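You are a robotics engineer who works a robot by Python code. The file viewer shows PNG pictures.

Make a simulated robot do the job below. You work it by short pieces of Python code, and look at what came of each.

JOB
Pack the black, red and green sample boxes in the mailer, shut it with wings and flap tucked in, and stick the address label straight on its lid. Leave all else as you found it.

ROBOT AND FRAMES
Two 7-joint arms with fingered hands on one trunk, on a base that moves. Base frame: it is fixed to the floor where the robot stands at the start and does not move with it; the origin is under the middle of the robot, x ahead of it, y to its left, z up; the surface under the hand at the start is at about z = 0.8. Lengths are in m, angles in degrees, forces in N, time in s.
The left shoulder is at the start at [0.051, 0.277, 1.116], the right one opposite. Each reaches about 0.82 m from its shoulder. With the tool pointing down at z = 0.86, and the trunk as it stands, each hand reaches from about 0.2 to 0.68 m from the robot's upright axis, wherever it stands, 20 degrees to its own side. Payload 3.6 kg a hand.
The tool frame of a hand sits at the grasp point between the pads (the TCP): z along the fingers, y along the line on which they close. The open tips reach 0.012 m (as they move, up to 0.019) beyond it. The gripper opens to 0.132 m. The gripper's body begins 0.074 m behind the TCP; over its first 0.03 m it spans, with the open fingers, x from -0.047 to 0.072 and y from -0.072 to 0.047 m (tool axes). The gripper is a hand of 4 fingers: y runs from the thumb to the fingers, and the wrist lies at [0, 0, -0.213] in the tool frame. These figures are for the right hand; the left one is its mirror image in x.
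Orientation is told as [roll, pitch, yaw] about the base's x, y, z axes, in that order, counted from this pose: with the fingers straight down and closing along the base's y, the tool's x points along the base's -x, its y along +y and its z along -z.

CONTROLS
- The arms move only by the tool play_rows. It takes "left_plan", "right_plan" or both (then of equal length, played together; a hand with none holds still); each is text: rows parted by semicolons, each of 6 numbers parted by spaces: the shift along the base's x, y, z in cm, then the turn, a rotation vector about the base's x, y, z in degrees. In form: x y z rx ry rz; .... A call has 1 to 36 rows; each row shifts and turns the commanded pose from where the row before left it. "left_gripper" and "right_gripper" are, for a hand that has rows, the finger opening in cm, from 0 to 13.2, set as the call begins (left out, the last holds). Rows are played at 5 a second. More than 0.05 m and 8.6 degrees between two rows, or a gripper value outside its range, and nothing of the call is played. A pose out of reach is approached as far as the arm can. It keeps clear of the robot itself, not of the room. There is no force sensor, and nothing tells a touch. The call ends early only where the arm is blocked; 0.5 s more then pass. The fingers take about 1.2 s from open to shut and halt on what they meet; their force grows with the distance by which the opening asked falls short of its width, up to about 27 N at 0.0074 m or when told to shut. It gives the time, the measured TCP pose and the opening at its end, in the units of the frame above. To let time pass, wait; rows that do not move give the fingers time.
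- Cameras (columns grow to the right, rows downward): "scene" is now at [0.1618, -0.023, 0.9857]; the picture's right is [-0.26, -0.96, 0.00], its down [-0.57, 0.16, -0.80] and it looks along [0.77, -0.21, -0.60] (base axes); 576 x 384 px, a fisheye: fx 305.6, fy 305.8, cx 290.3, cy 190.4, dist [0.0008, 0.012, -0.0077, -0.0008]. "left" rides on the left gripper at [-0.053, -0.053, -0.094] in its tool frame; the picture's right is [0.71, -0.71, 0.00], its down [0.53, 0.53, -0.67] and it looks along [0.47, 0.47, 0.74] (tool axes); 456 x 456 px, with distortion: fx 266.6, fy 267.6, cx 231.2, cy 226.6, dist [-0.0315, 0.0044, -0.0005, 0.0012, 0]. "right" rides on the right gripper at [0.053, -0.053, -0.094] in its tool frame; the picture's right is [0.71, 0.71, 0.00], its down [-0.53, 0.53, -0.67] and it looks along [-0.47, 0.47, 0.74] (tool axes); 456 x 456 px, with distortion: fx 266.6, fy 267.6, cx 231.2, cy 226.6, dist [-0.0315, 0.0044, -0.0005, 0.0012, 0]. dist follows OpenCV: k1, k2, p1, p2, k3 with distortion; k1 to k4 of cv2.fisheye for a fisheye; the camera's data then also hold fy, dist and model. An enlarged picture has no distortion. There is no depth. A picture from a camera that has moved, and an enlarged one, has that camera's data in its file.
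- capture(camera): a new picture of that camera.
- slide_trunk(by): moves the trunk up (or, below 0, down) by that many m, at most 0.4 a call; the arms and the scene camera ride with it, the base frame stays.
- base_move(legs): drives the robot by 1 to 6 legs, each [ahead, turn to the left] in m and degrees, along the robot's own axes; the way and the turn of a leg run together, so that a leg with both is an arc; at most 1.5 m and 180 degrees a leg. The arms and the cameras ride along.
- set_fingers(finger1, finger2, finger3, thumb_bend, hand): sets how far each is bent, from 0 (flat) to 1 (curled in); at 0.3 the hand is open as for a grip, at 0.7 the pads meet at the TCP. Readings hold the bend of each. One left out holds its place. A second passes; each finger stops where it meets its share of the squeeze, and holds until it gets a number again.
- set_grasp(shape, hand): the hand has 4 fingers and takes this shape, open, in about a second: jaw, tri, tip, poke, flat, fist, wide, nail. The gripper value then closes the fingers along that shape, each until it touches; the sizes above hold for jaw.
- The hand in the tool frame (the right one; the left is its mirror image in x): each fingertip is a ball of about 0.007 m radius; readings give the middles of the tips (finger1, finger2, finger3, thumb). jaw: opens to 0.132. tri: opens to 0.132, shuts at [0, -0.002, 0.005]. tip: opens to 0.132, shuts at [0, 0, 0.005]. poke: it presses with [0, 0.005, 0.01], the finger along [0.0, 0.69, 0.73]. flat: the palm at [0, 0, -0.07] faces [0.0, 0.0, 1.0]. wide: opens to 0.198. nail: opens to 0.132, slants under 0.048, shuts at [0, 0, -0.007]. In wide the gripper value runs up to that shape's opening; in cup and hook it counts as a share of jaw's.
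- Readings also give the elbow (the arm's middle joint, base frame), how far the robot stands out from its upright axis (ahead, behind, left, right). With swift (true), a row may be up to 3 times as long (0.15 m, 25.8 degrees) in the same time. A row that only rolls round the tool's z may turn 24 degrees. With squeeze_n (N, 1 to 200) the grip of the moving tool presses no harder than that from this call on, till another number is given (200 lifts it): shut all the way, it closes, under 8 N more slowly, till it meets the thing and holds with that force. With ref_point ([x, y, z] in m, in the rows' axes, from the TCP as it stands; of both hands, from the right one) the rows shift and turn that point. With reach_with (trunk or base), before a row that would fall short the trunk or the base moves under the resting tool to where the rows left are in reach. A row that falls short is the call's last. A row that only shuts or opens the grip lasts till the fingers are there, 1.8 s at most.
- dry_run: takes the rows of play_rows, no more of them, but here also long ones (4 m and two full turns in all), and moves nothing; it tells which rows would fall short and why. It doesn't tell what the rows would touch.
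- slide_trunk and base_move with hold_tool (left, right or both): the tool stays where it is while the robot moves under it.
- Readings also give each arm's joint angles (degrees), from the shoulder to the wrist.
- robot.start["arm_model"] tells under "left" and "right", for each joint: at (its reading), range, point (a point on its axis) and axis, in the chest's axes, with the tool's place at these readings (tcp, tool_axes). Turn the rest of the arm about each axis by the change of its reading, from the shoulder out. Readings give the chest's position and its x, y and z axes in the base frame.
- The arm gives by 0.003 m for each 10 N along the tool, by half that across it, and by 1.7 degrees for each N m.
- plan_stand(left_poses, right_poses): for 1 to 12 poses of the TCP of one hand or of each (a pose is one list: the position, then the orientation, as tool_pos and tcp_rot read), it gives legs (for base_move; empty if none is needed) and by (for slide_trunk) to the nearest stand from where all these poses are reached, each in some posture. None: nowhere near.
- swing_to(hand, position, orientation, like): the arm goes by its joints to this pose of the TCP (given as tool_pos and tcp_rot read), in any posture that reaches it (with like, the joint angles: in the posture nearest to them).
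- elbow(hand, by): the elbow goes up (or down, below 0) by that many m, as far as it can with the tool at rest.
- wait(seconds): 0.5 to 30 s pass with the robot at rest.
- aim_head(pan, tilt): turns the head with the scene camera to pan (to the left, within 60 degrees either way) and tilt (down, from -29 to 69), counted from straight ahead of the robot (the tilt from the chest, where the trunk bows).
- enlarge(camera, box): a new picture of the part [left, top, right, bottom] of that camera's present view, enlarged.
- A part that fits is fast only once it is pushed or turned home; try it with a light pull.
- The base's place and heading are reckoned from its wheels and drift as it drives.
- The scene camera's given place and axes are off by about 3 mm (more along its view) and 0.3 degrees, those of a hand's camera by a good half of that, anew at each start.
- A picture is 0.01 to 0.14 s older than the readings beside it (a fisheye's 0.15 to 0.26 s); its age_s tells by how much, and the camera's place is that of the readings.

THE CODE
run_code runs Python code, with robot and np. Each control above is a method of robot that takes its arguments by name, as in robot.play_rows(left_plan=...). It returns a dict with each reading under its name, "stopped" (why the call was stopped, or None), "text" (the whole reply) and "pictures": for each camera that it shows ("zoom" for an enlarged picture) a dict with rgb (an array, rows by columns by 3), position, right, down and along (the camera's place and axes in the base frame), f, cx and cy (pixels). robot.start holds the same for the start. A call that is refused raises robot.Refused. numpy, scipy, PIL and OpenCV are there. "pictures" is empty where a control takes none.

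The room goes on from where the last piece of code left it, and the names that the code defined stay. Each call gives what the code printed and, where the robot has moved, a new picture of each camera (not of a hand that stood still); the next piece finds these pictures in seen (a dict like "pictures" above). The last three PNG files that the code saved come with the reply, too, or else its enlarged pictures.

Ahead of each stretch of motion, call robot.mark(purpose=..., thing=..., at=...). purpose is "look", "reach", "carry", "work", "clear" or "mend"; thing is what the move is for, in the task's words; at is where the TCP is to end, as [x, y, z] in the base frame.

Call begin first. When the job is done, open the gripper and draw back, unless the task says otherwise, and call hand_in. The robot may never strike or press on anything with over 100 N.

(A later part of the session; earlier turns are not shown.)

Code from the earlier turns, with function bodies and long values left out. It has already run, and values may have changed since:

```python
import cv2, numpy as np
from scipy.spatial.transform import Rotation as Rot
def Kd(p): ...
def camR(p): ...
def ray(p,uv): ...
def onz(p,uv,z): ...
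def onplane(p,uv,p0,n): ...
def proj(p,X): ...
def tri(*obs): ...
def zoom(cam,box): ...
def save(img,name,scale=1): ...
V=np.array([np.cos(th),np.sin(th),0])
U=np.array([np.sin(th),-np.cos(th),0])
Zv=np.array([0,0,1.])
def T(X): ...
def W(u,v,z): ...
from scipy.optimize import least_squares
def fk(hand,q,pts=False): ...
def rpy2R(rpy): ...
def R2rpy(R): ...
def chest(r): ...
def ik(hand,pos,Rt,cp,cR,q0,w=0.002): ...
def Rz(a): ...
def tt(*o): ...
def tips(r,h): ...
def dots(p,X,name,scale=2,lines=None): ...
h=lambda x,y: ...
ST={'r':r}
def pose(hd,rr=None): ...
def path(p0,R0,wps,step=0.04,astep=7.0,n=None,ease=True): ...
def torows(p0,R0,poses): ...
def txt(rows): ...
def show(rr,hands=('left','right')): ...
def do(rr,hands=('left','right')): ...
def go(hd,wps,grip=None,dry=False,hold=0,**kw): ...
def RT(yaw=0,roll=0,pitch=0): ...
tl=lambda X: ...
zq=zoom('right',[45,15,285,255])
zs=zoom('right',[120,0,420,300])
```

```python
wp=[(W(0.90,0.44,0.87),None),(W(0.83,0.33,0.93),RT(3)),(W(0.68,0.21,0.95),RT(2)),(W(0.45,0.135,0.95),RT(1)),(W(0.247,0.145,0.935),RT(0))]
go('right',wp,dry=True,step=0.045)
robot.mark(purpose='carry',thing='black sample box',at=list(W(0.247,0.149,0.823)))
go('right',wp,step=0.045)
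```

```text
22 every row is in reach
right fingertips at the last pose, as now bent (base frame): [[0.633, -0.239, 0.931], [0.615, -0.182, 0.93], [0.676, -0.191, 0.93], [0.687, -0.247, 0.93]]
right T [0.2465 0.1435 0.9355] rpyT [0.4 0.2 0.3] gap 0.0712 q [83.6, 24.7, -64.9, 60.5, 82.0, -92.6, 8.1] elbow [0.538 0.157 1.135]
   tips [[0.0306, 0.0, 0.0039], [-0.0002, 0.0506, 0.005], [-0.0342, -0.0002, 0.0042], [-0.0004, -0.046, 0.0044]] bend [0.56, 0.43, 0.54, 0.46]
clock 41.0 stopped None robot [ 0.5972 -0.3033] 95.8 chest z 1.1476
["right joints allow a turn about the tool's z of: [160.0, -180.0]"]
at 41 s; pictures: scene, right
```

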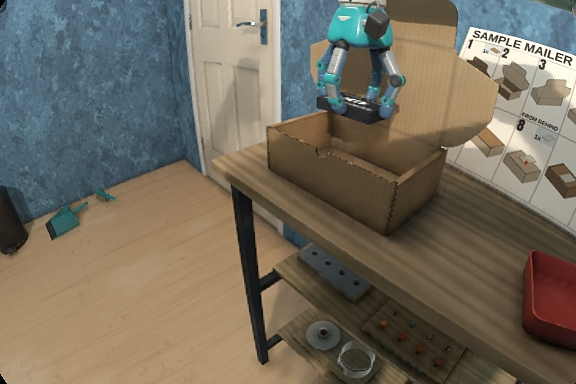

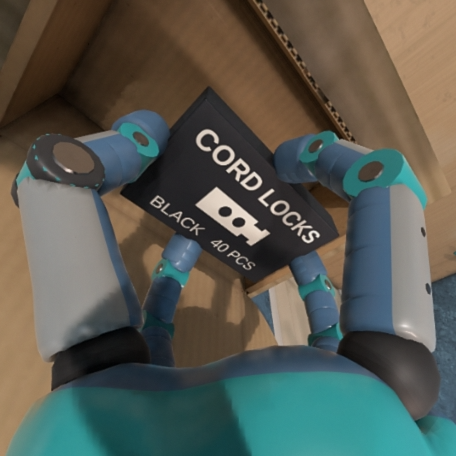

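```python
R6=seen['right'];S6=seen['scene']
print('front wall',[T(onz(R6,uv,0.879)) for uv in [(257,0),(352,138)]])
print('right wall',[T(onz(R6,uv,0.879)) for uv in [(72,0),(0,115),(47,0)]])
print('floor corner',T(onz(R6,(59,93),0.804)),'BL top',T(onz(R6,(250,297),0.879)))
zt_=zoom('scene',[270,0,470,200]);save(zt_['rgb'],'a.png',2)
```

```text
front wall [array([0.2884, 0.0827, 0.879 ]), array([0.2016, 0.0841, 0.879 ])]
right wall [array([0.3457, 0.1394, 0.879 ]), array([0.3532, 0.2157, 0.879 ]), array([0.3536, 0.147 , 0.879 ])]
floor corner [0.351  0.2268 0.804 ] BL top [0.122  0.2367 0.879 ]
at 41 s; pictures: a.png
```

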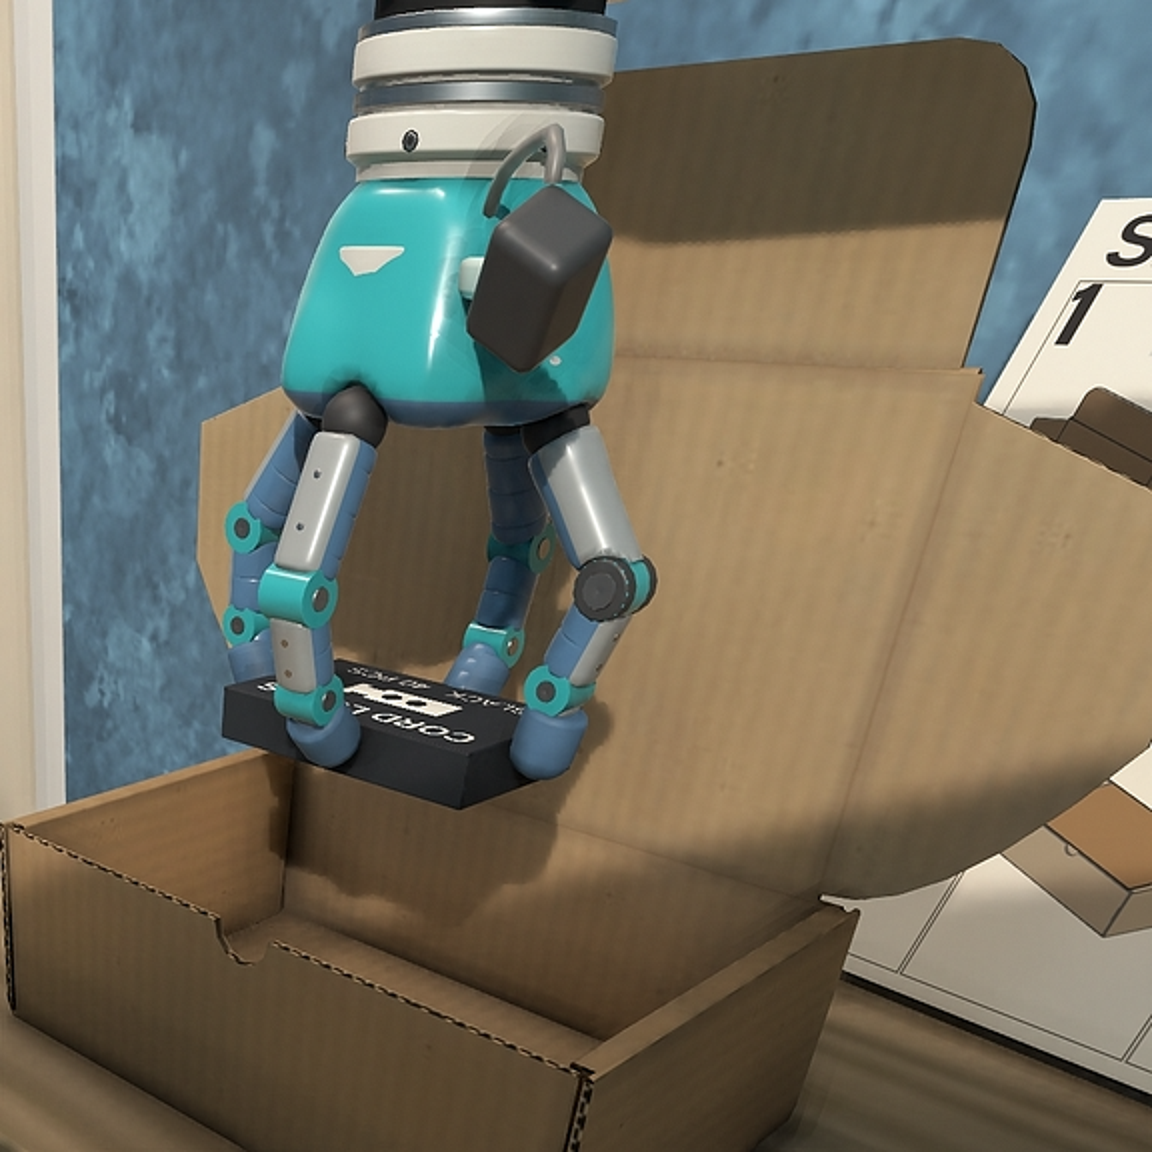

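```python
go('right',[(W(0.2405,0.153,0.88),RT(0)),(W(0.2405,0.153,0.821),RT(0))],step=0.03)
robot.mark(purpose='clear',thing='black sample box',at=list(W(0.24,0.15,0.925)))
do(robot.set_fingers(finger1=0.49,finger2=0.38,finger3=0.49,thumb_bend=0.39,hand='right'),('right',))
RED=(0.9455,0.338)
wp=[(W(0.2405,0.152,0.87),None),(W(0.25,0.147,0.92),None),(W(0.45,0.135,0.95),RT(-20)),(W(0.68,0.21,0.94),RT(-58)),(W(0.87,0.31,0.90),RT(-90)),(W(*RED,0.868),RT(-99.6))]
go('right',wp,dry=True,step=0.045)
```

```text
right T [0.2402 0.1539 0.8204] rpyT [ 0.1 -0.1 -0.3] gap 0.0712 q [75.8, 16.3, -69.1, 45.9, 76.5, -81.5, 0.7] elbow [0.525 0.129 1.082]
   tips [[0.0306, 0.0, 0.0039], [-0.0002, 0.0506, 0.005], [-0.0342, -0.0002, 0.0042], [-0.0004, -0.046, 0.0044]] bend [0.56, 0.43, 0.54, 0.46]
clock 42.7 stopped None robot [ 0.5972 -0.3033] 95.8 chest z 1.1506
["right joints allow a turn about the tool's z of: [170.0, -170.0]"]
right T [0.2402 0.1539 0.8203] rpyT [ 0.   0.  -0.3] gap 0.0575 q [75.8, 16.3, -69.1, 45.9, 76.5, -81.6, 0.7] elbow [0.525 0.129 1.082]
   tips [[0.0415, 0.0005, 0.0057], [-0.0004, 0.0597, 0.0046], [-0.0419, -0.0002, 0.0054], [0.0003, -0.0585, 0.0049]] bend [0.49, 0.38, 0.49, 0.41]
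clock 43.6 stopped None robot [ 0.5972 -0.3033] 95.8 chest z 1.1506
23 every row is in reach
right fingertips at the last pose, as now bent (base frame): [[1.276, -0.508, 0.863], [1.349, -0.503, 0.863], [1.328, -0.573, 0.863], [1.256, -0.577, 0.863]]
at 44 s; pictures: scene, right
```

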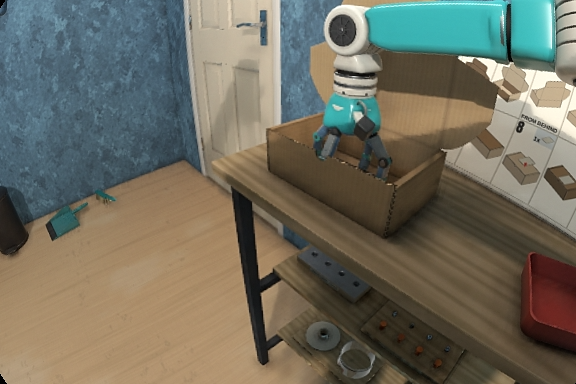

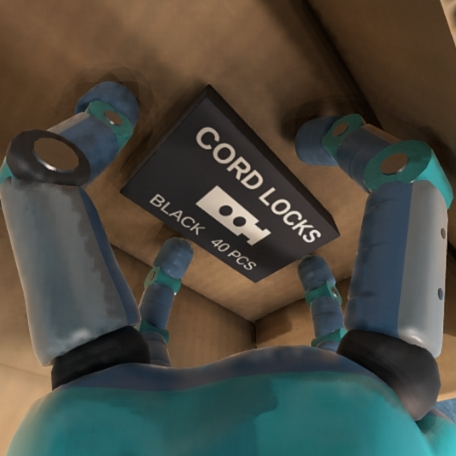

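```python
robot.mark(purpose='reach',thing='red sample box',at=list(W(*RED,0.821)))
go('right',wp,step=0.045)
zu=zoom('right',[100,0,400,300]);save(zu['rgb'],'a.png',2)
```

```text
right T [0.9472 0.3384 0.8678] rpyT [ -0.4  -0.  -99.4] gap 0.0572 q [35.7, 119.9, -88.8, 93.0, 128.0, -44.3, 22.2] elbow [0.972 0.128 1.277]
   tips [[0.0407, 0.0, 0.0058], [-0.0004, 0.0597, 0.0046], [-0.0419, -0.0002, 0.0054], [0.0003, -0.0585, 0.0049]] bend [0.49, 0.38, 0.49, 0.41]
clock 48.7 stopped None robot [ 0.5972 -0.3033] 95.8 chest z 1.1479
["right joints allow a turn about the tool's z of: [150.0, -200.0]"]
at 49 s; pictures: scene, right, a.png
```

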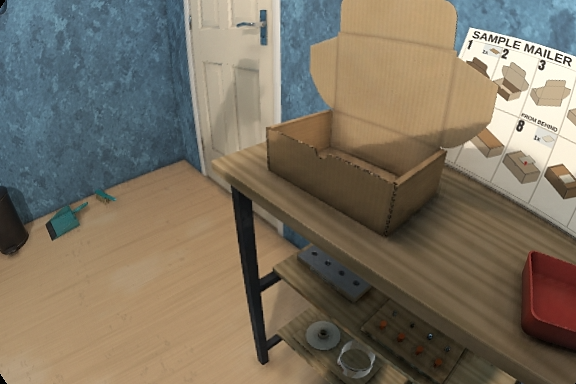

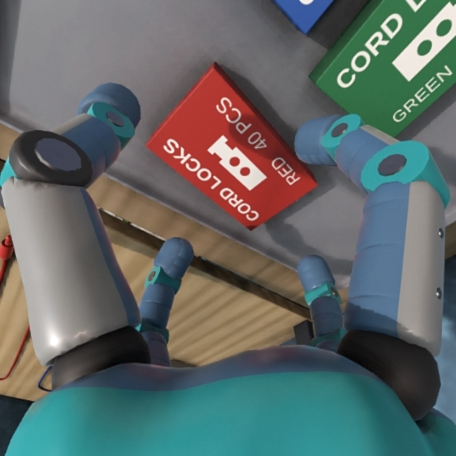

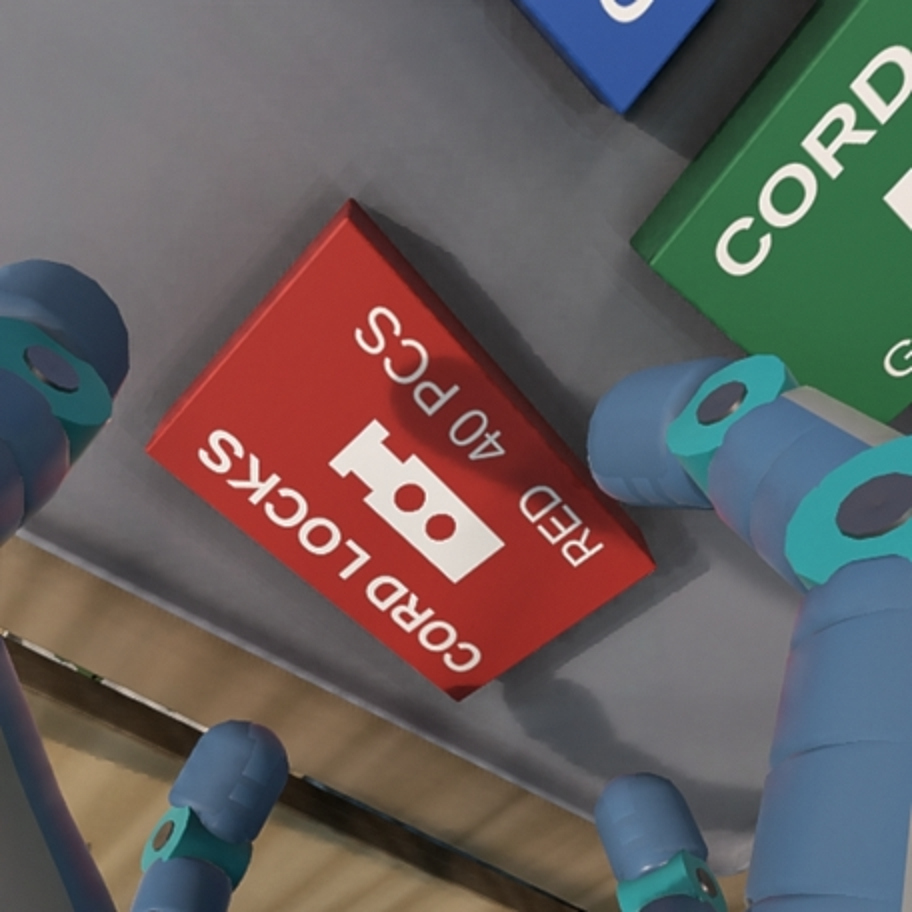

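```python
B=np.array([T(onz(zu,h(*uv),0.8205))[:2] for uv in [(458,702),(149,454),(348,216),(656,569)]]);print(B,B.mean(0),np.linalg.norm(B-np.roll(B,-1,0),axis=1))
d=(B[0]-B[1])+(B[3]-B[2]);print(np.degrees(np.arctan2(d[1],d[0])))
print('green corner',T(onz(zu,h(650,264),0.8205)),'blue',T(onz(zu,h(622,113),0.8205)))
print('rim',[T(onz(zu,h(*uv),0.81))[:2] for uv in [(30,540),(590,815)]])
```

```text
[[0.9831 0.3807]
 [0.967  0.293 ]
 [0.9116 0.3023]
 [0.9285 0.3911]] [0.9475 0.3418] [0.0892 0.0561 0.0904 0.0556]
79.42473156668157
green corner [0.8888 0.346  0.8205] blue [0.8774 0.3277 0.8205]
rim [array([1.0074, 0.2796]), array([1.0035, 0.4483])]
at 49 s; pictures: none, as the robot has not moved
```

```python
go('right',[(W(0.9475,0.3418,0.8215),RT(-100.6))],step=0.02)
do(robot.play_rows(right_plan='0 0 0 0 0 0',right_gripper=4.0),('right',))
tp=np.array(ST['r']['right_fingertips'])
assert 0.06<tp[0,0]-tp[2,0]<0.072 and 0.092<tp[1,1]-tp[3,1]<0.104
robot.mark(purpose='carry',thing='red sample box',at=list(W(0.2405,0.153,0.837)))
wp=[(W(0.943,0.338,0.865),None),(W(0.86,0.29,0.92),RT(-90)),(W(0.68,0.21,0.95),RT(-58)),(W(0.45,0.135,0.95),RT(-20)),(W(0.27,0.148,0.935),RT(0)),(W(0.2405,0.153,0.895),RT(0))]
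go('right',wp,step=0.045)
```

```text
right T [0.9476 0.3412 0.8219] rpyT [   0.2    0.  -100.9] gap 0.0572 q [33.5, 113.8, -91.1, 90.0, 128.2, -38.3, 23.5] elbow [0.969 0.148 1.247]
   tips [[0.0407, 0.0, 0.0058], [-0.0004, 0.0597, 0.0046], [-0.0419, -0.0002, 0.0054], [0.0003, -0.0585, 0.0049]] bend [0.49, 0.38, 0.49, 0.41]
clock 49.9 stopped None robot [ 0.5972 -0.3033] 95.8 chest z 1.1479
["right joints allow a turn about the tool's z of: [150.0, -190.0]"]
right T [0.9474 0.3412 0.8223] rpyT [   0.2    0.  -100.9] gap 0.0731 q [33.5, 113.8, -91.1, 90.1, 128.2, -38.3, 23.5] elbow [0.964 0.143 1.25 ]
   tips [[0.0317, -0.0002, 0.0061], [0.0008, 0.053, 0.0047], [-0.0348, 0.0004, 0.0058], [-0.0001, -0.0473, 0.0062]] bend [0.55, 0.42, 0.53, 0.46]
clock 50.6 stopped None robot [ 0.5972 -0.3033] 95.8 chest z 1.1479
["right joints allow a turn about the tool's z of: [150.0, -190.0]"]
right T [0.2392 0.1519 0.8942] rpyT [0.4 0.1 0.2] gap 0.0704 q [79.8, 20.4, -64.2, 53.3, 77.1, -89.5, 3.7] elbow [0.53  0.14  1.117]
   tips [[0.0306, -0.0006, 0.0056], [0.0003, 0.0511, 0.0046], [-0.0342, -0.0004, 0.0047], [-0.0002, -0.0459, 0.0048]] bend [0.56, 0.43, 0.54, 0.46]
clock 55.3 stopped None robot [ 0.5972 -0.3033] 95.8 chest z 1.1521
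["right joints allow a turn about the tool's z of: [170.0, -170.0]"]
at 55 s; pictures: scene, right
```

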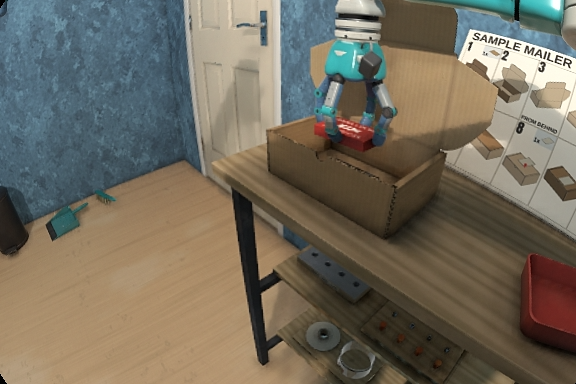

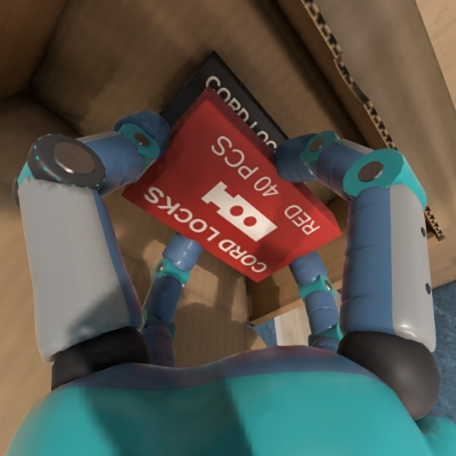

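```python
go('right',[(W(0.2405,0.1535,0.8365),RT(0))],step=0.022)
robot.mark(purpose='clear',thing='red sample box',at=list(W(0.24,0.15,0.925)))
do(robot.set_fingers(finger1=0.49,finger2=0.40,finger3=0.49,thumb_bend=0.39,hand='right'),('right',))
GR=(0.8435,0.3715)
robot.mark(purpose='reach',thing='green sample box',at=list(W(*GR,0.823)))
wp=[(W(0.2405,0.152,0.88),None),(W(0.25,0.147,0.92),None),(W(0.45,0.135,0.95),RT(0.5)),(W(0.68,0.20,0.94),RT(1)),(W(0.81,0.31,0.90),RT(2)),(W(*GR,0.865),RT(2))]
go('right',wp,step=0.045)
zv=zoom('right',[100,0,400,300]);save(zv['rgb'],'a.png',2)
```

```text
right T [0.2387 0.1521 0.8361] rpyT [ 0.  -0.1  0.1] gap 0.0703 q [75.7, 16.7, -65.8, 47.5, 74.0, -84.4, 0.9] elbow [0.528 0.128 1.088]
   tips [[0.0306, -0.0006, 0.0056], [0.0003, 0.0511, 0.0046], [-0.0342, -0.0004, 0.0047], [-0.0002, -0.0459, 0.0048]] bend [0.56, 0.43, 0.54, 0.46]
clock 56.7 stopped None robot [ 0.5972 -0.3033] 95.8 chest z 1.1521
["right joints allow a turn about the tool's z of: [170.0, -170.0]"]
right T [0.2389 0.1523 0.8361] rpyT [-0.1 -0.1  0.1] gap 0.057 q [75.7, 16.7, -65.8, 47.5, 74.1, -84.4, 1.0] elbow [0.528 0.128 1.088]
   tips [[0.0412, 0.0, 0.0046], [0.0002, 0.0573, 0.0051], [-0.042, 0.0001, 0.0054], [0.0002, -0.0592, 0.005]] bend [0.5, 0.4, 0.49, 0.4]
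clock 57.6 stopped None robot [ 0.5972 -0.3033] 95.8 chest z 1.1521
right T [0.8466 0.3733 0.8654] rpyT [-0.1  0.2  1.9] gap 0.0572 q [27.1, 110.1, -64.5, 91.9, 113.5, -53.4, -58.2] elbow [0.953 0.158 1.243]
   tips [[0.0412, 0.0, 0.0046], [-0.0005, 0.0562, 0.0046], [-0.042, 0.0001, 0.0054], [0.0002, -0.0592, 0.005]] bend [0.49, 0.4, 0.49, 0.4]
clock 62.3 stopped None robot [ 0.5972 -0.3034] 95.8 chest z 1.1525
["right joints allow a turn about the tool's z of: [230.0, -110.0]"]
at 62 s; pictures: scene, right, a.png
```

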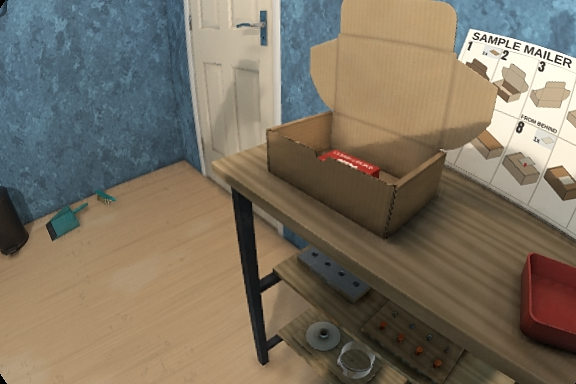

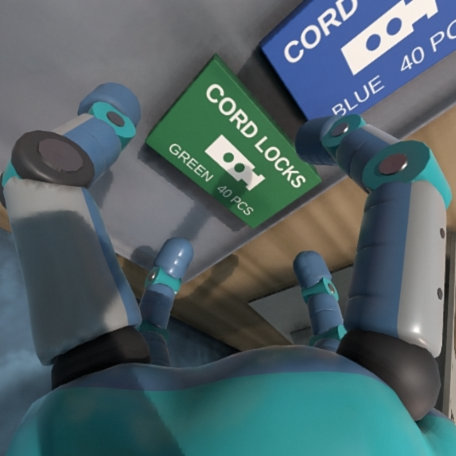

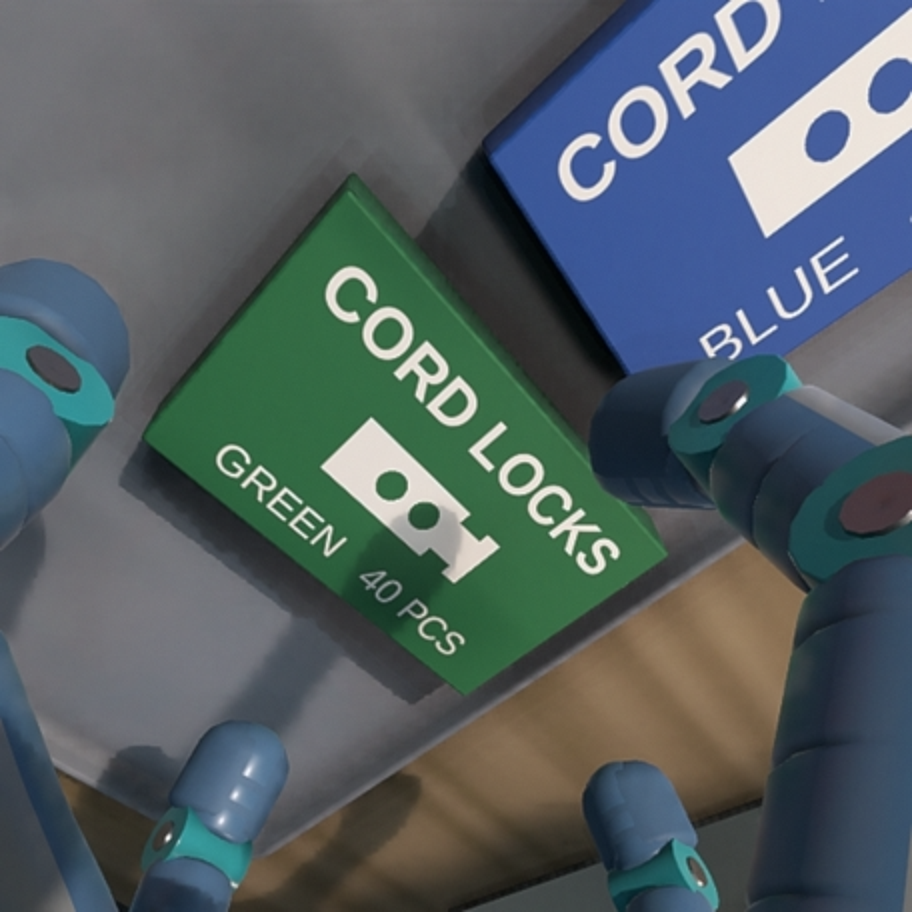

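```python
B=np.array([T(onz(zv,h(*uv),0.8205))[:2] for uv in [(465,697),(144,439),(347,192),(667,552)]]);print(B,B.mean(0),np.linalg.norm(B-np.roll(B,-1,0),axis=1))
d=(B[1]-B[0])+(B[2]-B[3]);print(np.degrees(np.arctan2(d[1],d[0])))
print('blue',[T(onz(zv,h(*uv),0.8205))[:2] for uv in [(488,160),(622,370)]])
print('rim',[T(onz(zv,h(*uv),0.81))[:2] for uv in [(740,535),(400,765),(270,845)]])
do(robot.set_fingers(finger1=0.0,hand='right'),('right',))
```

```text
[[0.7984 0.3962]
 [0.8885 0.3977]
 [0.8901 0.3423]
 [0.8008 0.34  ]] [0.8444 0.369 ] [0.0902 0.0555 0.0893 0.0563]
1.2012393056848343
blue [array([0.8785, 0.3241]), array([0.8386, 0.3265])]
rim [array([0.7861, 0.3277]), array([0.7834, 0.4317]), array([0.7846, 0.486 ])]
right T [0.8454 0.3729 0.8658] rpyT [-0.2  0.1  1.8] gap 0.0729 q [27.2, 110.1, -64.5, 91.9, 113.4, -53.5, -58.0] elbow [0.953 0.158 1.243]
   tips [[0.0648, -0.0008, 0.0033], [-0.0005, 0.0562, 0.0046], [-0.042, 0.0001, 0.0054], [0.0002, -0.0592, 0.005]] bend [0.35, 0.4, 0.49, 0.4]
clock 63.5 stopped None robot [ 0.5972 -0.3033] 95.8 chest z 1.1524
at 63 s; pictures: scene, right
```

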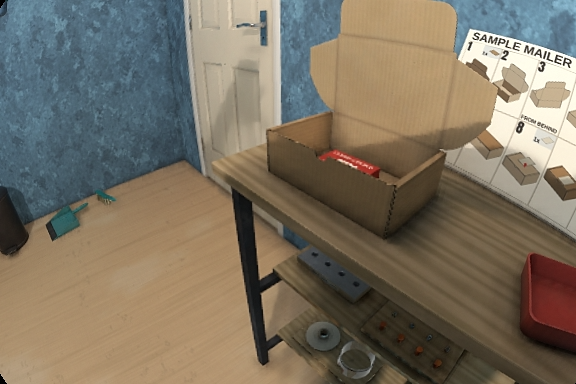

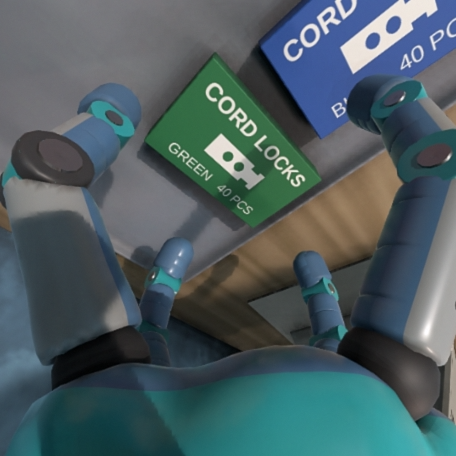

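```python
c=robot.capture(camera='right');print(c['text']);print([k for k in c])
print(ST['r']['text'])
```

```text
taken
['stopped', 'text', 'taken', 'pictures']
clock: 63.5
left_tool_pos: [0.2749, -0.3405, 1.1319]
left_tcp_rot: [0.0, 0.1, 96.0]
left_finger_gap: 0.1318
left_shape: jaw
left_bend: [0.3, 0.3, 0.3, 0.3]
left_fingertips: [[-0.0729, -0.0002, 0.0048], [0.0007, 0.0729, 0.0042], [0.0732, -0.0003, 0.0047], [0.0008, -0.0732, 0.0046]]
left_joint angles: [85.4, 62.2, -48.8, 89.7, -81.7, 114.6, -40.6]
left_elbow: [0.1181, -0.5508, 1.2257]
right_tool_pos: [1.2514, -0.4469, 0.8658]
right_tcp_rot: [-0.2, 0.1, 49.8]
right_finger_gap: 0.0729
right_shape: fingers
right_bend: [0.35, 0.4, 0.49, 0.4]
right_fingertips: [[0.0648, -0.0008, 0.0033], [-0.0005, 0.0562, 0.0046], [-0.042, 0.0001, 0.0054], [0.0002, -0.0592, 0.005]]
right_joint angles: [27.2, 110.1, -64.5, 91.9, 113.4, -53.5, -58.0]
right_elbow: [1.1877, -0.6788, 1.2427]
trunk travel left (down, up): [-0.43, 0.246]
robot x, y, heading: [0.6144, -0.7833, 95.8]
stands out: [0.559, 0.251, 0.547, 0.722]
chest position: [0.6155, -0.7814, 1.1524]
chest axes: [[-0.0953, 0.9951, -0.028], [-0.9954, -0.0953, 0.0], [-0.0026, 0.0279, 0.9996]]
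head pan, tilt: [-0.1, 32.1]
at 63 s; pictures: none, as the robot has not moved
```

```python
go('right',[(W(0.8448,0.369,0.848),RT(1.2))],step=0.02,squeeze_n=200)
do(robot.set_fingers(finger1=0.08,hand='right'),('right',))
```

```text
right T [0.8448 0.369  0.8476] rpyT [ 0.2 -0.1  1.1] gap 0.0955 q [26.0, 108.7, -65.3, 92.1, 112.5, -50.7, -56.8] elbow [0.951 0.164 1.237]
   tips [[0.0924, -0.0004, -0.0074], [-0.0005, 0.0562, 0.0046], [-0.042, 0.0001, 0.0054], [0.0, -0.0576, 0.0046]] bend [0.1, 0.4, 0.49, 0.38]
clock 64.6 stopped None robot [ 0.5972 -0.3033] 95.8 chest z 1.1524
["right joints allow a turn about the tool's z of: [220.0, -110.0]"]
right T [0.8449 0.369  0.8476] rpyT [ 0.2 -0.2  1.1] gap 0.0971 q [26.0, 108.7, -65.3, 92.1, 112.5, -50.7, -56.9] elbow [0.951 0.164 1.237]
   tips [[0.095, 0.0005, -0.0084], [-0.0005, 0.0562, 0.0046], [-0.042, 0.0001, 0.0054], [0.0, -0.0576, 0.0046]] bend [0.07, 0.4, 0.49, 0.37]
clock 65.5 stopped None robot [ 0.5972 -0.3033] 95.8 chest z 1.1524
at 66 s; pictures: scene, right
```

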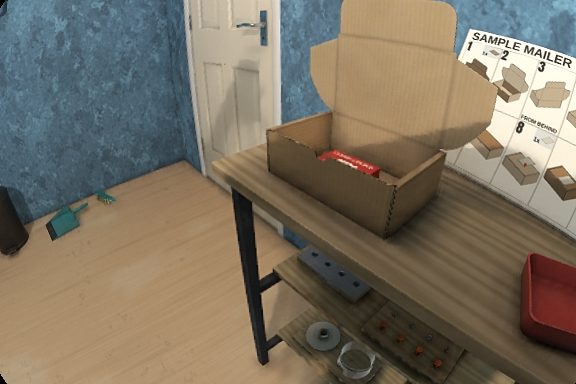

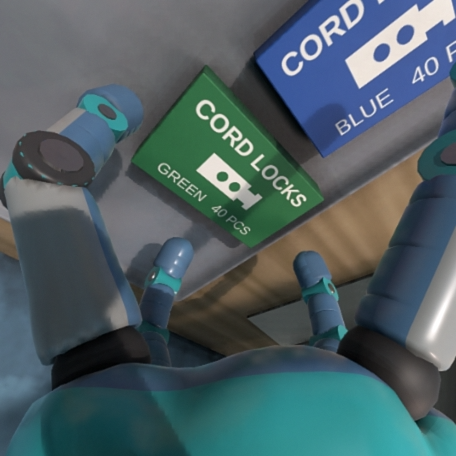

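```python
go('right',[(W(0.8448,0.369,0.8225),RT(1.2))],step=0.02,squeeze_n=14)
do(robot.set_fingers(finger2=0.55,thumb_bend=0.55,hand='right'),('right',))
tp=np.array(ST['r']['right_fingertips'])
assert 0.090<tp[1,1]-tp[3,1]<0.104
robot.mark(purpose='carry',thing='green sample box',at=list(W(0.2405,0.153,0.852)))
go('right',[(W(0.8448,0.369,0.85),RT(1.2))],step=0.02)
```

```text
right T [0.8433 0.3694 0.8229] rpyT [-0.1  0.2  1.2] gap 0.0971 q [25.2, 105.2, -65.8, 90.1, 110.3, -49.6, -55.9] elbow [0.951 0.17  1.218]
   tips [[0.095, 0.0005, -0.0084], [-0.0005, 0.0562, 0.0046], [-0.042, 0.0001, 0.0054], [0.0, -0.0576, 0.0046]] bend [0.07, 0.4, 0.49, 0.37]
clock 66.5 stopped None robot [ 0.5972 -0.3033] 95.8 chest z 1.1525
["right joints allow a turn about the tool's z of: [220.0, -110.0]"]
right T [0.8446 0.3695 0.8241] rpyT [-0.3  0.2  1.1] gap 0.0881 q [25.2, 105.2, -65.8, 90.1, 110.2, -49.6, -55.8] elbow [0.951 0.17  1.218]
   tips [[0.095, 0.0005, -0.0084], [-0.0003, 0.0603, 0.0051], [-0.042, 0.0001, 0.0054], [-0.0004, -0.0377, 0.007]] bend [0.07, 0.38, 0.49, 0.4]
clock 67.7 stopped None robot [ 0.5972 -0.3033] 95.8 chest z 1.1525
right T [0.8448 0.369  0.8478] rpyT [ 0.1 -0.1  1.2] gap 0.0876 q [25.7, 108.6, -64.7, 92.2, 112.2, -50.9, -56.6] elbow [0.955 0.163 1.234]
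   tips [[0.095, 0.0005, -0.0084], [-0.0002, 0.0623, 0.0041], [-0.042, 0.0001, 0.0054], [-0.0003, -0.0351, 0.0079]] bend [0.07, 0.37, 0.49, 0.39]
clock 68.8 stopped None robot [ 0.5972 -0.3033] 95.8 chest z 1.1525
["right joints allow a turn about the tool's z of: [230.0, -110.0]"]
at 69 s; pictures: scene, right
```

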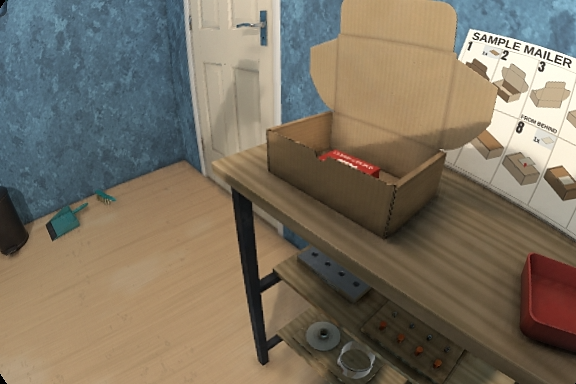

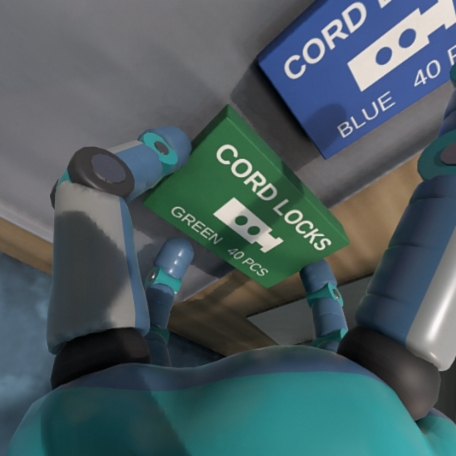

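```python
do(robot.set_fingers(finger1=0.60,finger3=0.57,hand='right'),('right',))
wp=[(W(0.84,0.355,0.885),None),(W(0.79,0.29,0.925),RT(1)),(W(0.68,0.21,0.95),RT(1)),(W(0.47,0.135,0.95),RT(0))]
```

```text
right T [0.8444 0.369  0.8487] rpyT [ 0.1 -0.1  1.2] gap 0.063 q [25.7, 108.6, -64.7, 92.0, 112.2, -51.0, -56.6] elbow [0.955 0.163 1.234]
   tips [[0.0694, 0.0001, 0.0047], [-0.0002, 0.0623, 0.0041], [-0.0351, 0.0, 0.0054], [-0.0003, -0.0351, 0.0079]] bend [0.32, 0.37, 0.53, 0.56]
clock 69.9 stopped None robot [ 0.5972 -0.3033] 95.8 chest z 1.1524
at 70 s; pictures: scene, right
```

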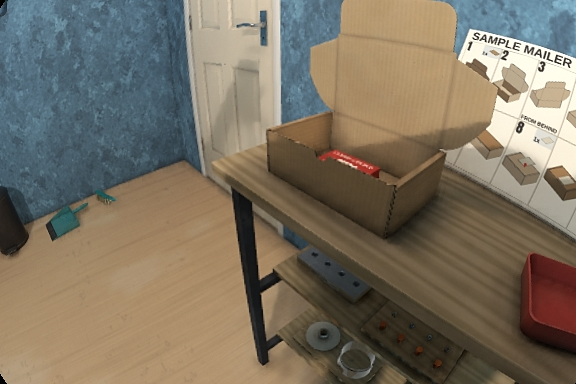

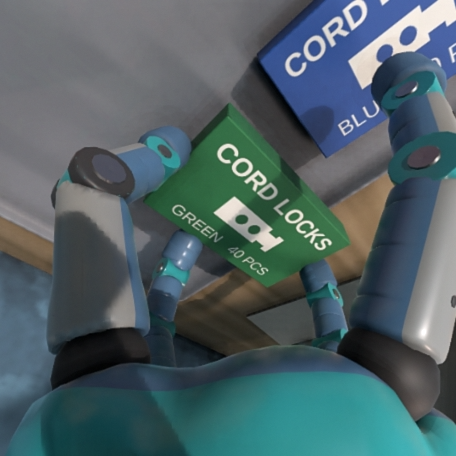

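```python
wp=wp+[(W(0.29,0.146,0.94),RT(0)),(W(0.2515,0.151,0.91),RT(0))]
go('right',wp,step=0.04)
```

```text
right T [0.2506 0.1494 0.9116] rpyT [-0.   0.1  0.2] gap 0.0594 q [78.4, 22.7, -60.6, 59.1, 75.2, -93.3, 6.0] elbow [0.541 0.153 1.116]
   tips [[0.0655, -0.0002, 0.006], [-0.0002, 0.0623, 0.0041], [-0.0343, -0.0009, 0.0058], [-0.0003, -0.0351, 0.0079]] bend [0.34, 0.37, 0.53, 0.56]
clock 74.3 stopped None robot [ 0.5972 -0.3033] 95.8 chest z 1.1535
["right joints allow a turn about the tool's z of: [170.0, -170.0]"]
at 74 s; pictures: scene, right
```

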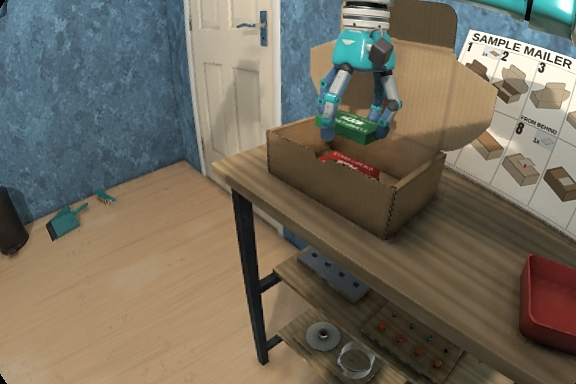

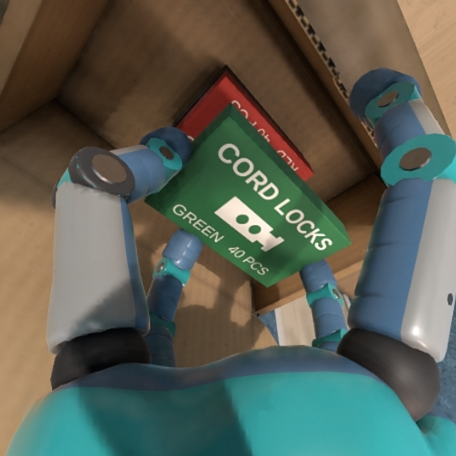

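```python
do(robot.set_fingers(finger1=0.55,hand='right'),('right',))
zw=zoom('right',[100,20,400,320]);save(zw['rgb'],'a.png',2)
```

```text
right T [0.2516 0.1512 0.9105] rpyT [0.1 0.  0.2] gap 0.0406 q [78.3, 22.9, -60.6, 59.3, 75.2, -93.2, 6.2] elbow [0.545 0.152 1.116]
   tips [[0.0416, 0.0002, 0.0082], [-0.0002, 0.0623, 0.0041], [-0.0343, -0.0009, 0.0058], [-0.0003, -0.0351, 0.0079]] bend [0.48, 0.37, 0.53, 0.56]
clock 75.4 stopped None robot [ 0.5972 -0.3033] 95.8 chest z 1.1535
at 75 s; pictures: scene, right, a.png
```

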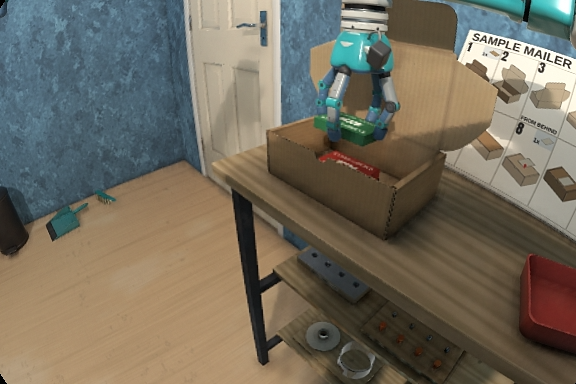

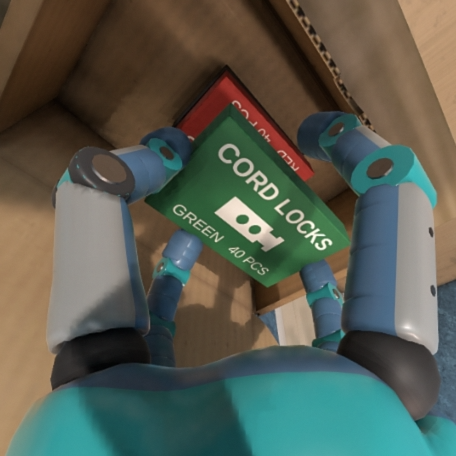

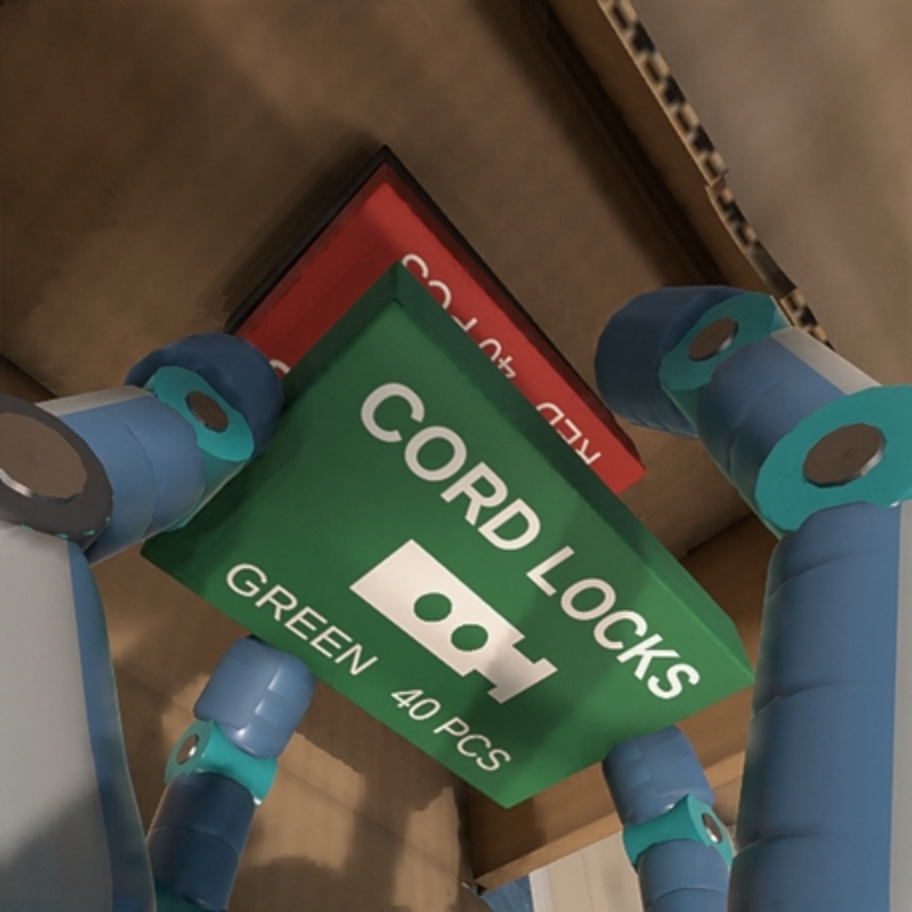

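```python
def fitrect(p,uvs,L,Wd,x0):
    M=np.array([[-L/2,Wd/2,0],[L/2,Wd/2,0],[L/2,-Wd/2,0],[-L/2,-Wd/2,0]])
    def f(x):
        X=W(*x[:3])+M@Rot.from_euler('xyz',x[3:],degrees=True).as_matrix().T@np.array([U,V,Zv])
        return (proj(p,X)-np.array(uvs)).ravel()
    so=least_squares(f,x0);return so.x,so.fun
print(fitrect(zw,[h(508,808),h(140,553),h(395,302),h(753,680)],0.0897,0.056,[0.24,0.15,0.91,0,0,0]))
print(T(onz(zw,h(383,181),0.8335)),T(onz(zw,h(646,473),0.8335)))
```

```text
(array([ 0.2358,  0.1496,  0.9061, -1.0059,  1.5938, -0.4739]), array([-1.2714, -0.0587,  0.6441,  0.4742, -0.2196, -0.2518,  0.6591, -0.121 ]))
[0.2803 0.1248 0.8335] [0.1894 0.1248 0.8335]
at 75 s; pictures: none, as the robot has not moved
```

```python
go('right',[(W(0.2515,0.154,0.853),RT(0.3))],step=0.022)
robot.mark(purpose='clear',thing='green sample box',at=list(W(0.27,0.11,0.98)))
do(robot.set_fingers(finger1=0.48,finger2=0.32,finger3=0.48,thumb_bend=0.46,hand='right'),('right',))
```

```text
right T [0.2527 0.1546 0.8554] rpyT [0.1 0.  0.2] gap 0.0396 q [74.2, 20.2, -62.2, 54.9, 72.0, -88.0, 3.5] elbow [0.544 0.143 1.089]
   tips [[0.0416, 0.0002, 0.0082], [-0.0002, 0.0623, 0.0041], [-0.0343, -0.0009, 0.0058], [-0.0006, -0.0352, 0.0079]] bend [0.48, 0.37, 0.53, 0.56]
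clock 76.8 stopped None robot [ 0.5972 -0.3033] 95.8 chest z 1.1534
["right joints allow a turn about the tool's z of: [170.0, -170.0]"]
right T [0.2521 0.1528 0.8541] rpyT [-0.   0.1  0.2] gap 0.0489 q [74.1, 20.1, -62.3, 54.8, 72.0, -87.9, 3.4] elbow [0.544 0.143 1.089]
   tips [[0.0434, 0.0002, 0.0066], [0.0002, 0.0696, 0.006], [-0.043, -0.0003, 0.0057], [0.0, -0.0474, 0.0048]] bend [0.48, 0.32, 0.48, 0.45]
clock 78.0 stopped None robot [ 0.5972 -0.3033] 95.8 chest z 1.1538
at 78 s; pictures: scene, right
```

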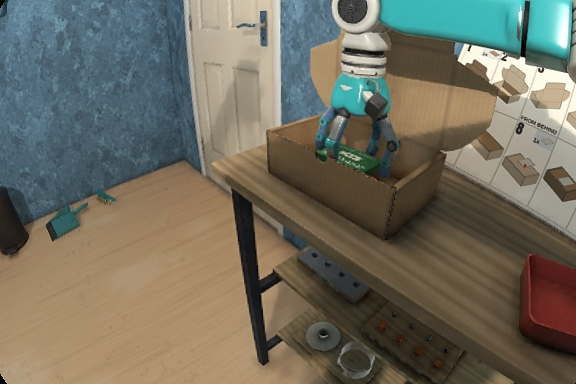

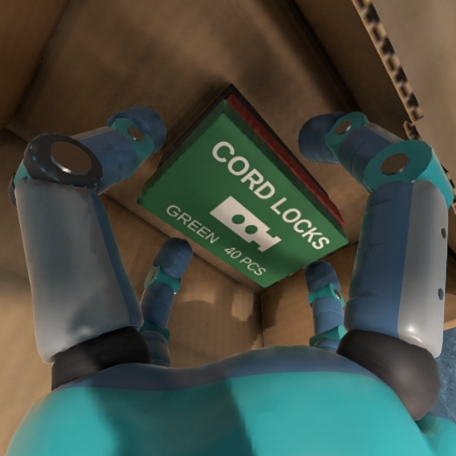

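```python
go('right',[(W(0.252,0.151,0.89),None),(W(0.265,0.143,0.95),None)],step=0.035)
def Rax(a,d): return Rot.from_rotvec(np.array(a)*np.radians(d)).as_matrix()
CR=[0.222,1.021]
def flappose(phi,yaw=45,back=0,a=0.314,b=0.042,tilt=45):
    R0=Rax(V,tilt)@RT(yaw)
    Rr=Rax(U,phi);G=W(a,CR[0],CR[1])+Rr@(b*Zv);R=Rr@R0
    return G-R[:,2]*(0.005+back),R
cp,cR=chest(ST['r'])
for yaw in (45,135):
    q=np.array(ST['r']['right_joint angles'])
    for ph,bk in [(0,0.06),(0,0),(30,0),(60,0),(90,0),(110,0),(130,0),(130,0.06)]:
        p,R=flappose(ph,yaw,bk);q,e,ea=ik('right',p,R,cp,cR,q)
        P=fk('right',q,True)[2]
        print(yaw,ph,q.round(0),round(e,1),round(ea,1),'elbow',T(cp+cR@P[3]).round(2),'wrist',T(cp+cR@P[5]).round(2),'z',(R[:,2]@np.array([U,V,Zv]).T).round(2))
```

```text
right T [0.2651 0.1451 0.9481] rpyT [0.  0.  0.2] gap 0.0487 q [79.7, 26.7, -58.9, 66.8, 77.4, -97.5, 10.1] elbow [0.555 0.166 1.13 ]
   tips [[0.0434, 0.0002, 0.0066], [-0.0003, 0.0686, 0.0055], [-0.043, -0.0003, 0.0057], [0.0, -0.0474, 0.0048]] bend [0.48, 0.32, 0.48, 0.45]
clock 79.6 stopped None robot [ 0.5972 -0.3033] 95.8 chest z 1.155
["right joints allow a turn about the tool's z of: [170.0, -180.0]"]
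45 0 [ 57.  62. -26. 109.  81. -74. -35.] 0.0 0.0 elbow [0.76 0.24 1.12] wrist [0.51 0.22 1.26] z [-0.71  0.   -0.71]
45 0 [ 57.  55. -31. 104.  74. -71. -36.] 0.0 0.0 elbow [0.73 0.23 1.1 ] wrist [0.47 0.22 1.22] z [-0.71  0.   -0.71]
45 30 [ 59.  54. -41. 120.  43. -78. -31.] 0.0 0.0 elbow [0.72 0.23 1.1 ] wrist [0.47 0.12 1.19] z [-0.71  0.35 -0.61]
45 60 [ 59.  49. -57. 128.   8. -87. -34.] 0.0 0.0 elbow [0.7  0.22 1.08] wrist [0.47 0.05 1.12] z [-0.71  0.61 -0.35]
45 90 [ 58.  46. -76. 123. -26. -91. -41.] 0.0 0.0 elbow [0.69 0.21 1.06] wrist [0.47 0.03 1.02] z [-0.71  0.71 -0.  ]
45 110 [ 58.  44. -87. 114. -45. -91. -43.] 0.0 0.0 elbow [0.68 0.21 1.05] wrist [0.47 0.04 0.95] z [-0.71  0.66  0.24]
45 130 [ 59.  43. -95. 103. -61. -91. -45.] 0.0 0.0 elbow [0.68 0.21 1.04] wrist [0.47 0.07 0.9 ] z [-0.71  0.54  0.45]
45 130 [ 54.  43. -98. 108. -67. -98. -48.] 0.0 0.0 elbow [0.7  0.2  1.02] wrist [0.51 0.04 0.87] z [-0.71  0.54  0.45]
135 0 [  59.   66.  -31.  109.   84.  -70. -125.] 0.0 0.0 elbow [0.77 0.24 1.14] wrist [0.51 0.22 1.26] z [-0.71  0.   -0.71]
135 0 [  60.   59.  -37.  104.   77.  -66. -125.] 0.0 0.0 elbow [0.74 0.24 1.12] wrist [0.47 0.22 1.22] z [-0.71  0.   -0.71]
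135 30 [  61.   56.  -45.  120.   44.  -75. -118.] 0.0 0.0 elbow [0.72 0.24 1.11] wrist [0.47 0.12 1.19] z [-0.71  0.35 -0.61]
135 60 [  62.   51.  -61.  128.    9.  -87. -121.] 0.0 0.0 elbow [0.7  0.23 1.09] wrist [0.47 0.05 1.12] z [-0.71  0.61 -0.35]
135 90 [  61.   46.  -79.  123.  -24.  -92. -128.] 0.0 0.0 elbow [0.68 0.22 1.07] wrist [0.47 0.03 1.02] z [-0.71  0.71 -0.  ]
135 110 [  61.   44.  -90.  114.  -43.  -93. -131.] 0.0 0.0 elbow [0.67 0.21 1.06] wrist [0.47 0.04 0.95] z [-0.71  0.66  0.24]
135 130 [  62.   43.  -98.  103.  -59.  -94. -133.] 0.0 0.0 elbow [0.67 0.21 1.05] wrist [0.47 0.07 0.9 ] z [-0.71  0.54  0.45]
135 130 [  57.   43. -102.  108.  -65. -100. -136.] 0.0 0.0 elbow [0.69 0.2  1.03] wrist [0.51 0.04 0.87] z [-0.71  0.54  0.45]
at 80 s; pictures: scene, right
```

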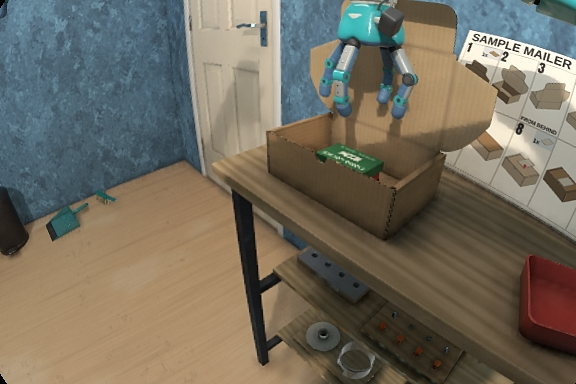

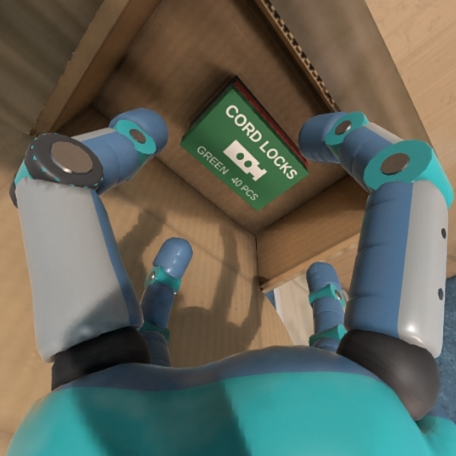

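```python
pg,Rg=flappose(0,45,0.07)
robot.mark(purpose='reach',thing='mailer flap',at=list(flappose(0)[0]))
Rm=Rax(V,18)@RT(20);Rm2=Rax(V,36)@RT(38)
wp=[(W(0.305,0.14,1.04),Rm),(W(0.355,0.175,1.11),Rm2),(pg,Rg)]
go('right',wp,dry=True)
go('right',wp,grip=5.5,squeeze_n=8)
```

```text
11 every row is in reach
right fingertips at the last pose, as now bent (base frame): [[0.787, -0.273, 1.09], [0.733, -0.25, 1.147], [0.795, -0.199, 1.133], [0.831, -0.227, 1.089]]
right T [0.3674 0.2214 1.1164] rpyT [ 35.  -30.2  35.3] gap 0.0553 q [60.3, 67.4, -30.3, 110.5, 85.1, -70.7, -34.1] elbow [0.779 0.242 1.147]
   tips [[0.0346, 0.0, 0.0053], [0.0002, 0.034, 0.0053], [-0.0337, 0.0005, 0.0054], [-0.0003, -0.0339, 0.0052]] bend [0.53, 0.54, 0.54, 0.53]
clock 82.1 stopped None robot [ 0.5972 -0.3033] 95.8 chest z 1.1514
["right joints allow a turn about the tool's z of: [210.0, -130.0]"]
at 82 s; pictures: scene, right
```

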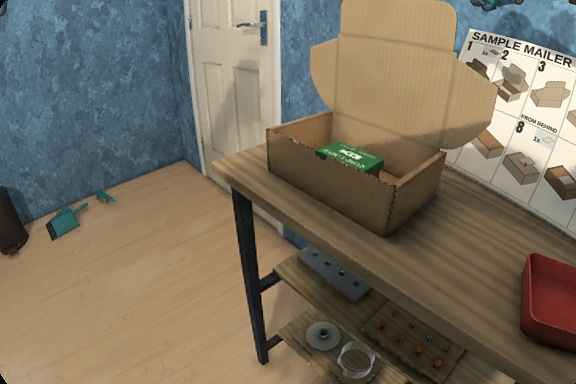

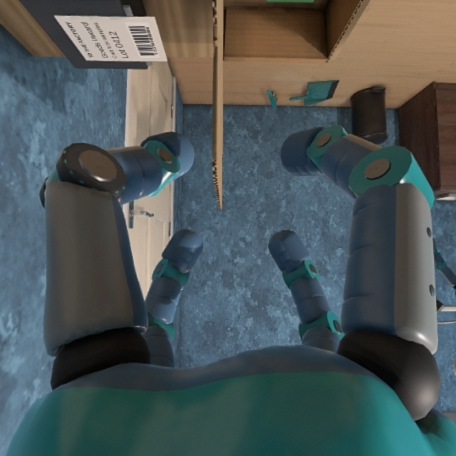

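```python
R7=seen['right'];S7=seen['scene']
zx=zoom('right',[110,0,330,220]);save(zx['rgb'],'a.png',2)
zy=zoom('right',[50,0,190,140]);save(zy['rgb'],'b.png',2)
zz=zoom('scene',[380,0,520,140]);save(zz['rgb'],'c.png',2)
print(T(R7['position']))
```

```text
[0.4854 0.2203 1.1286]
at 82 s; pictures: a.png, b.png, c.png
```

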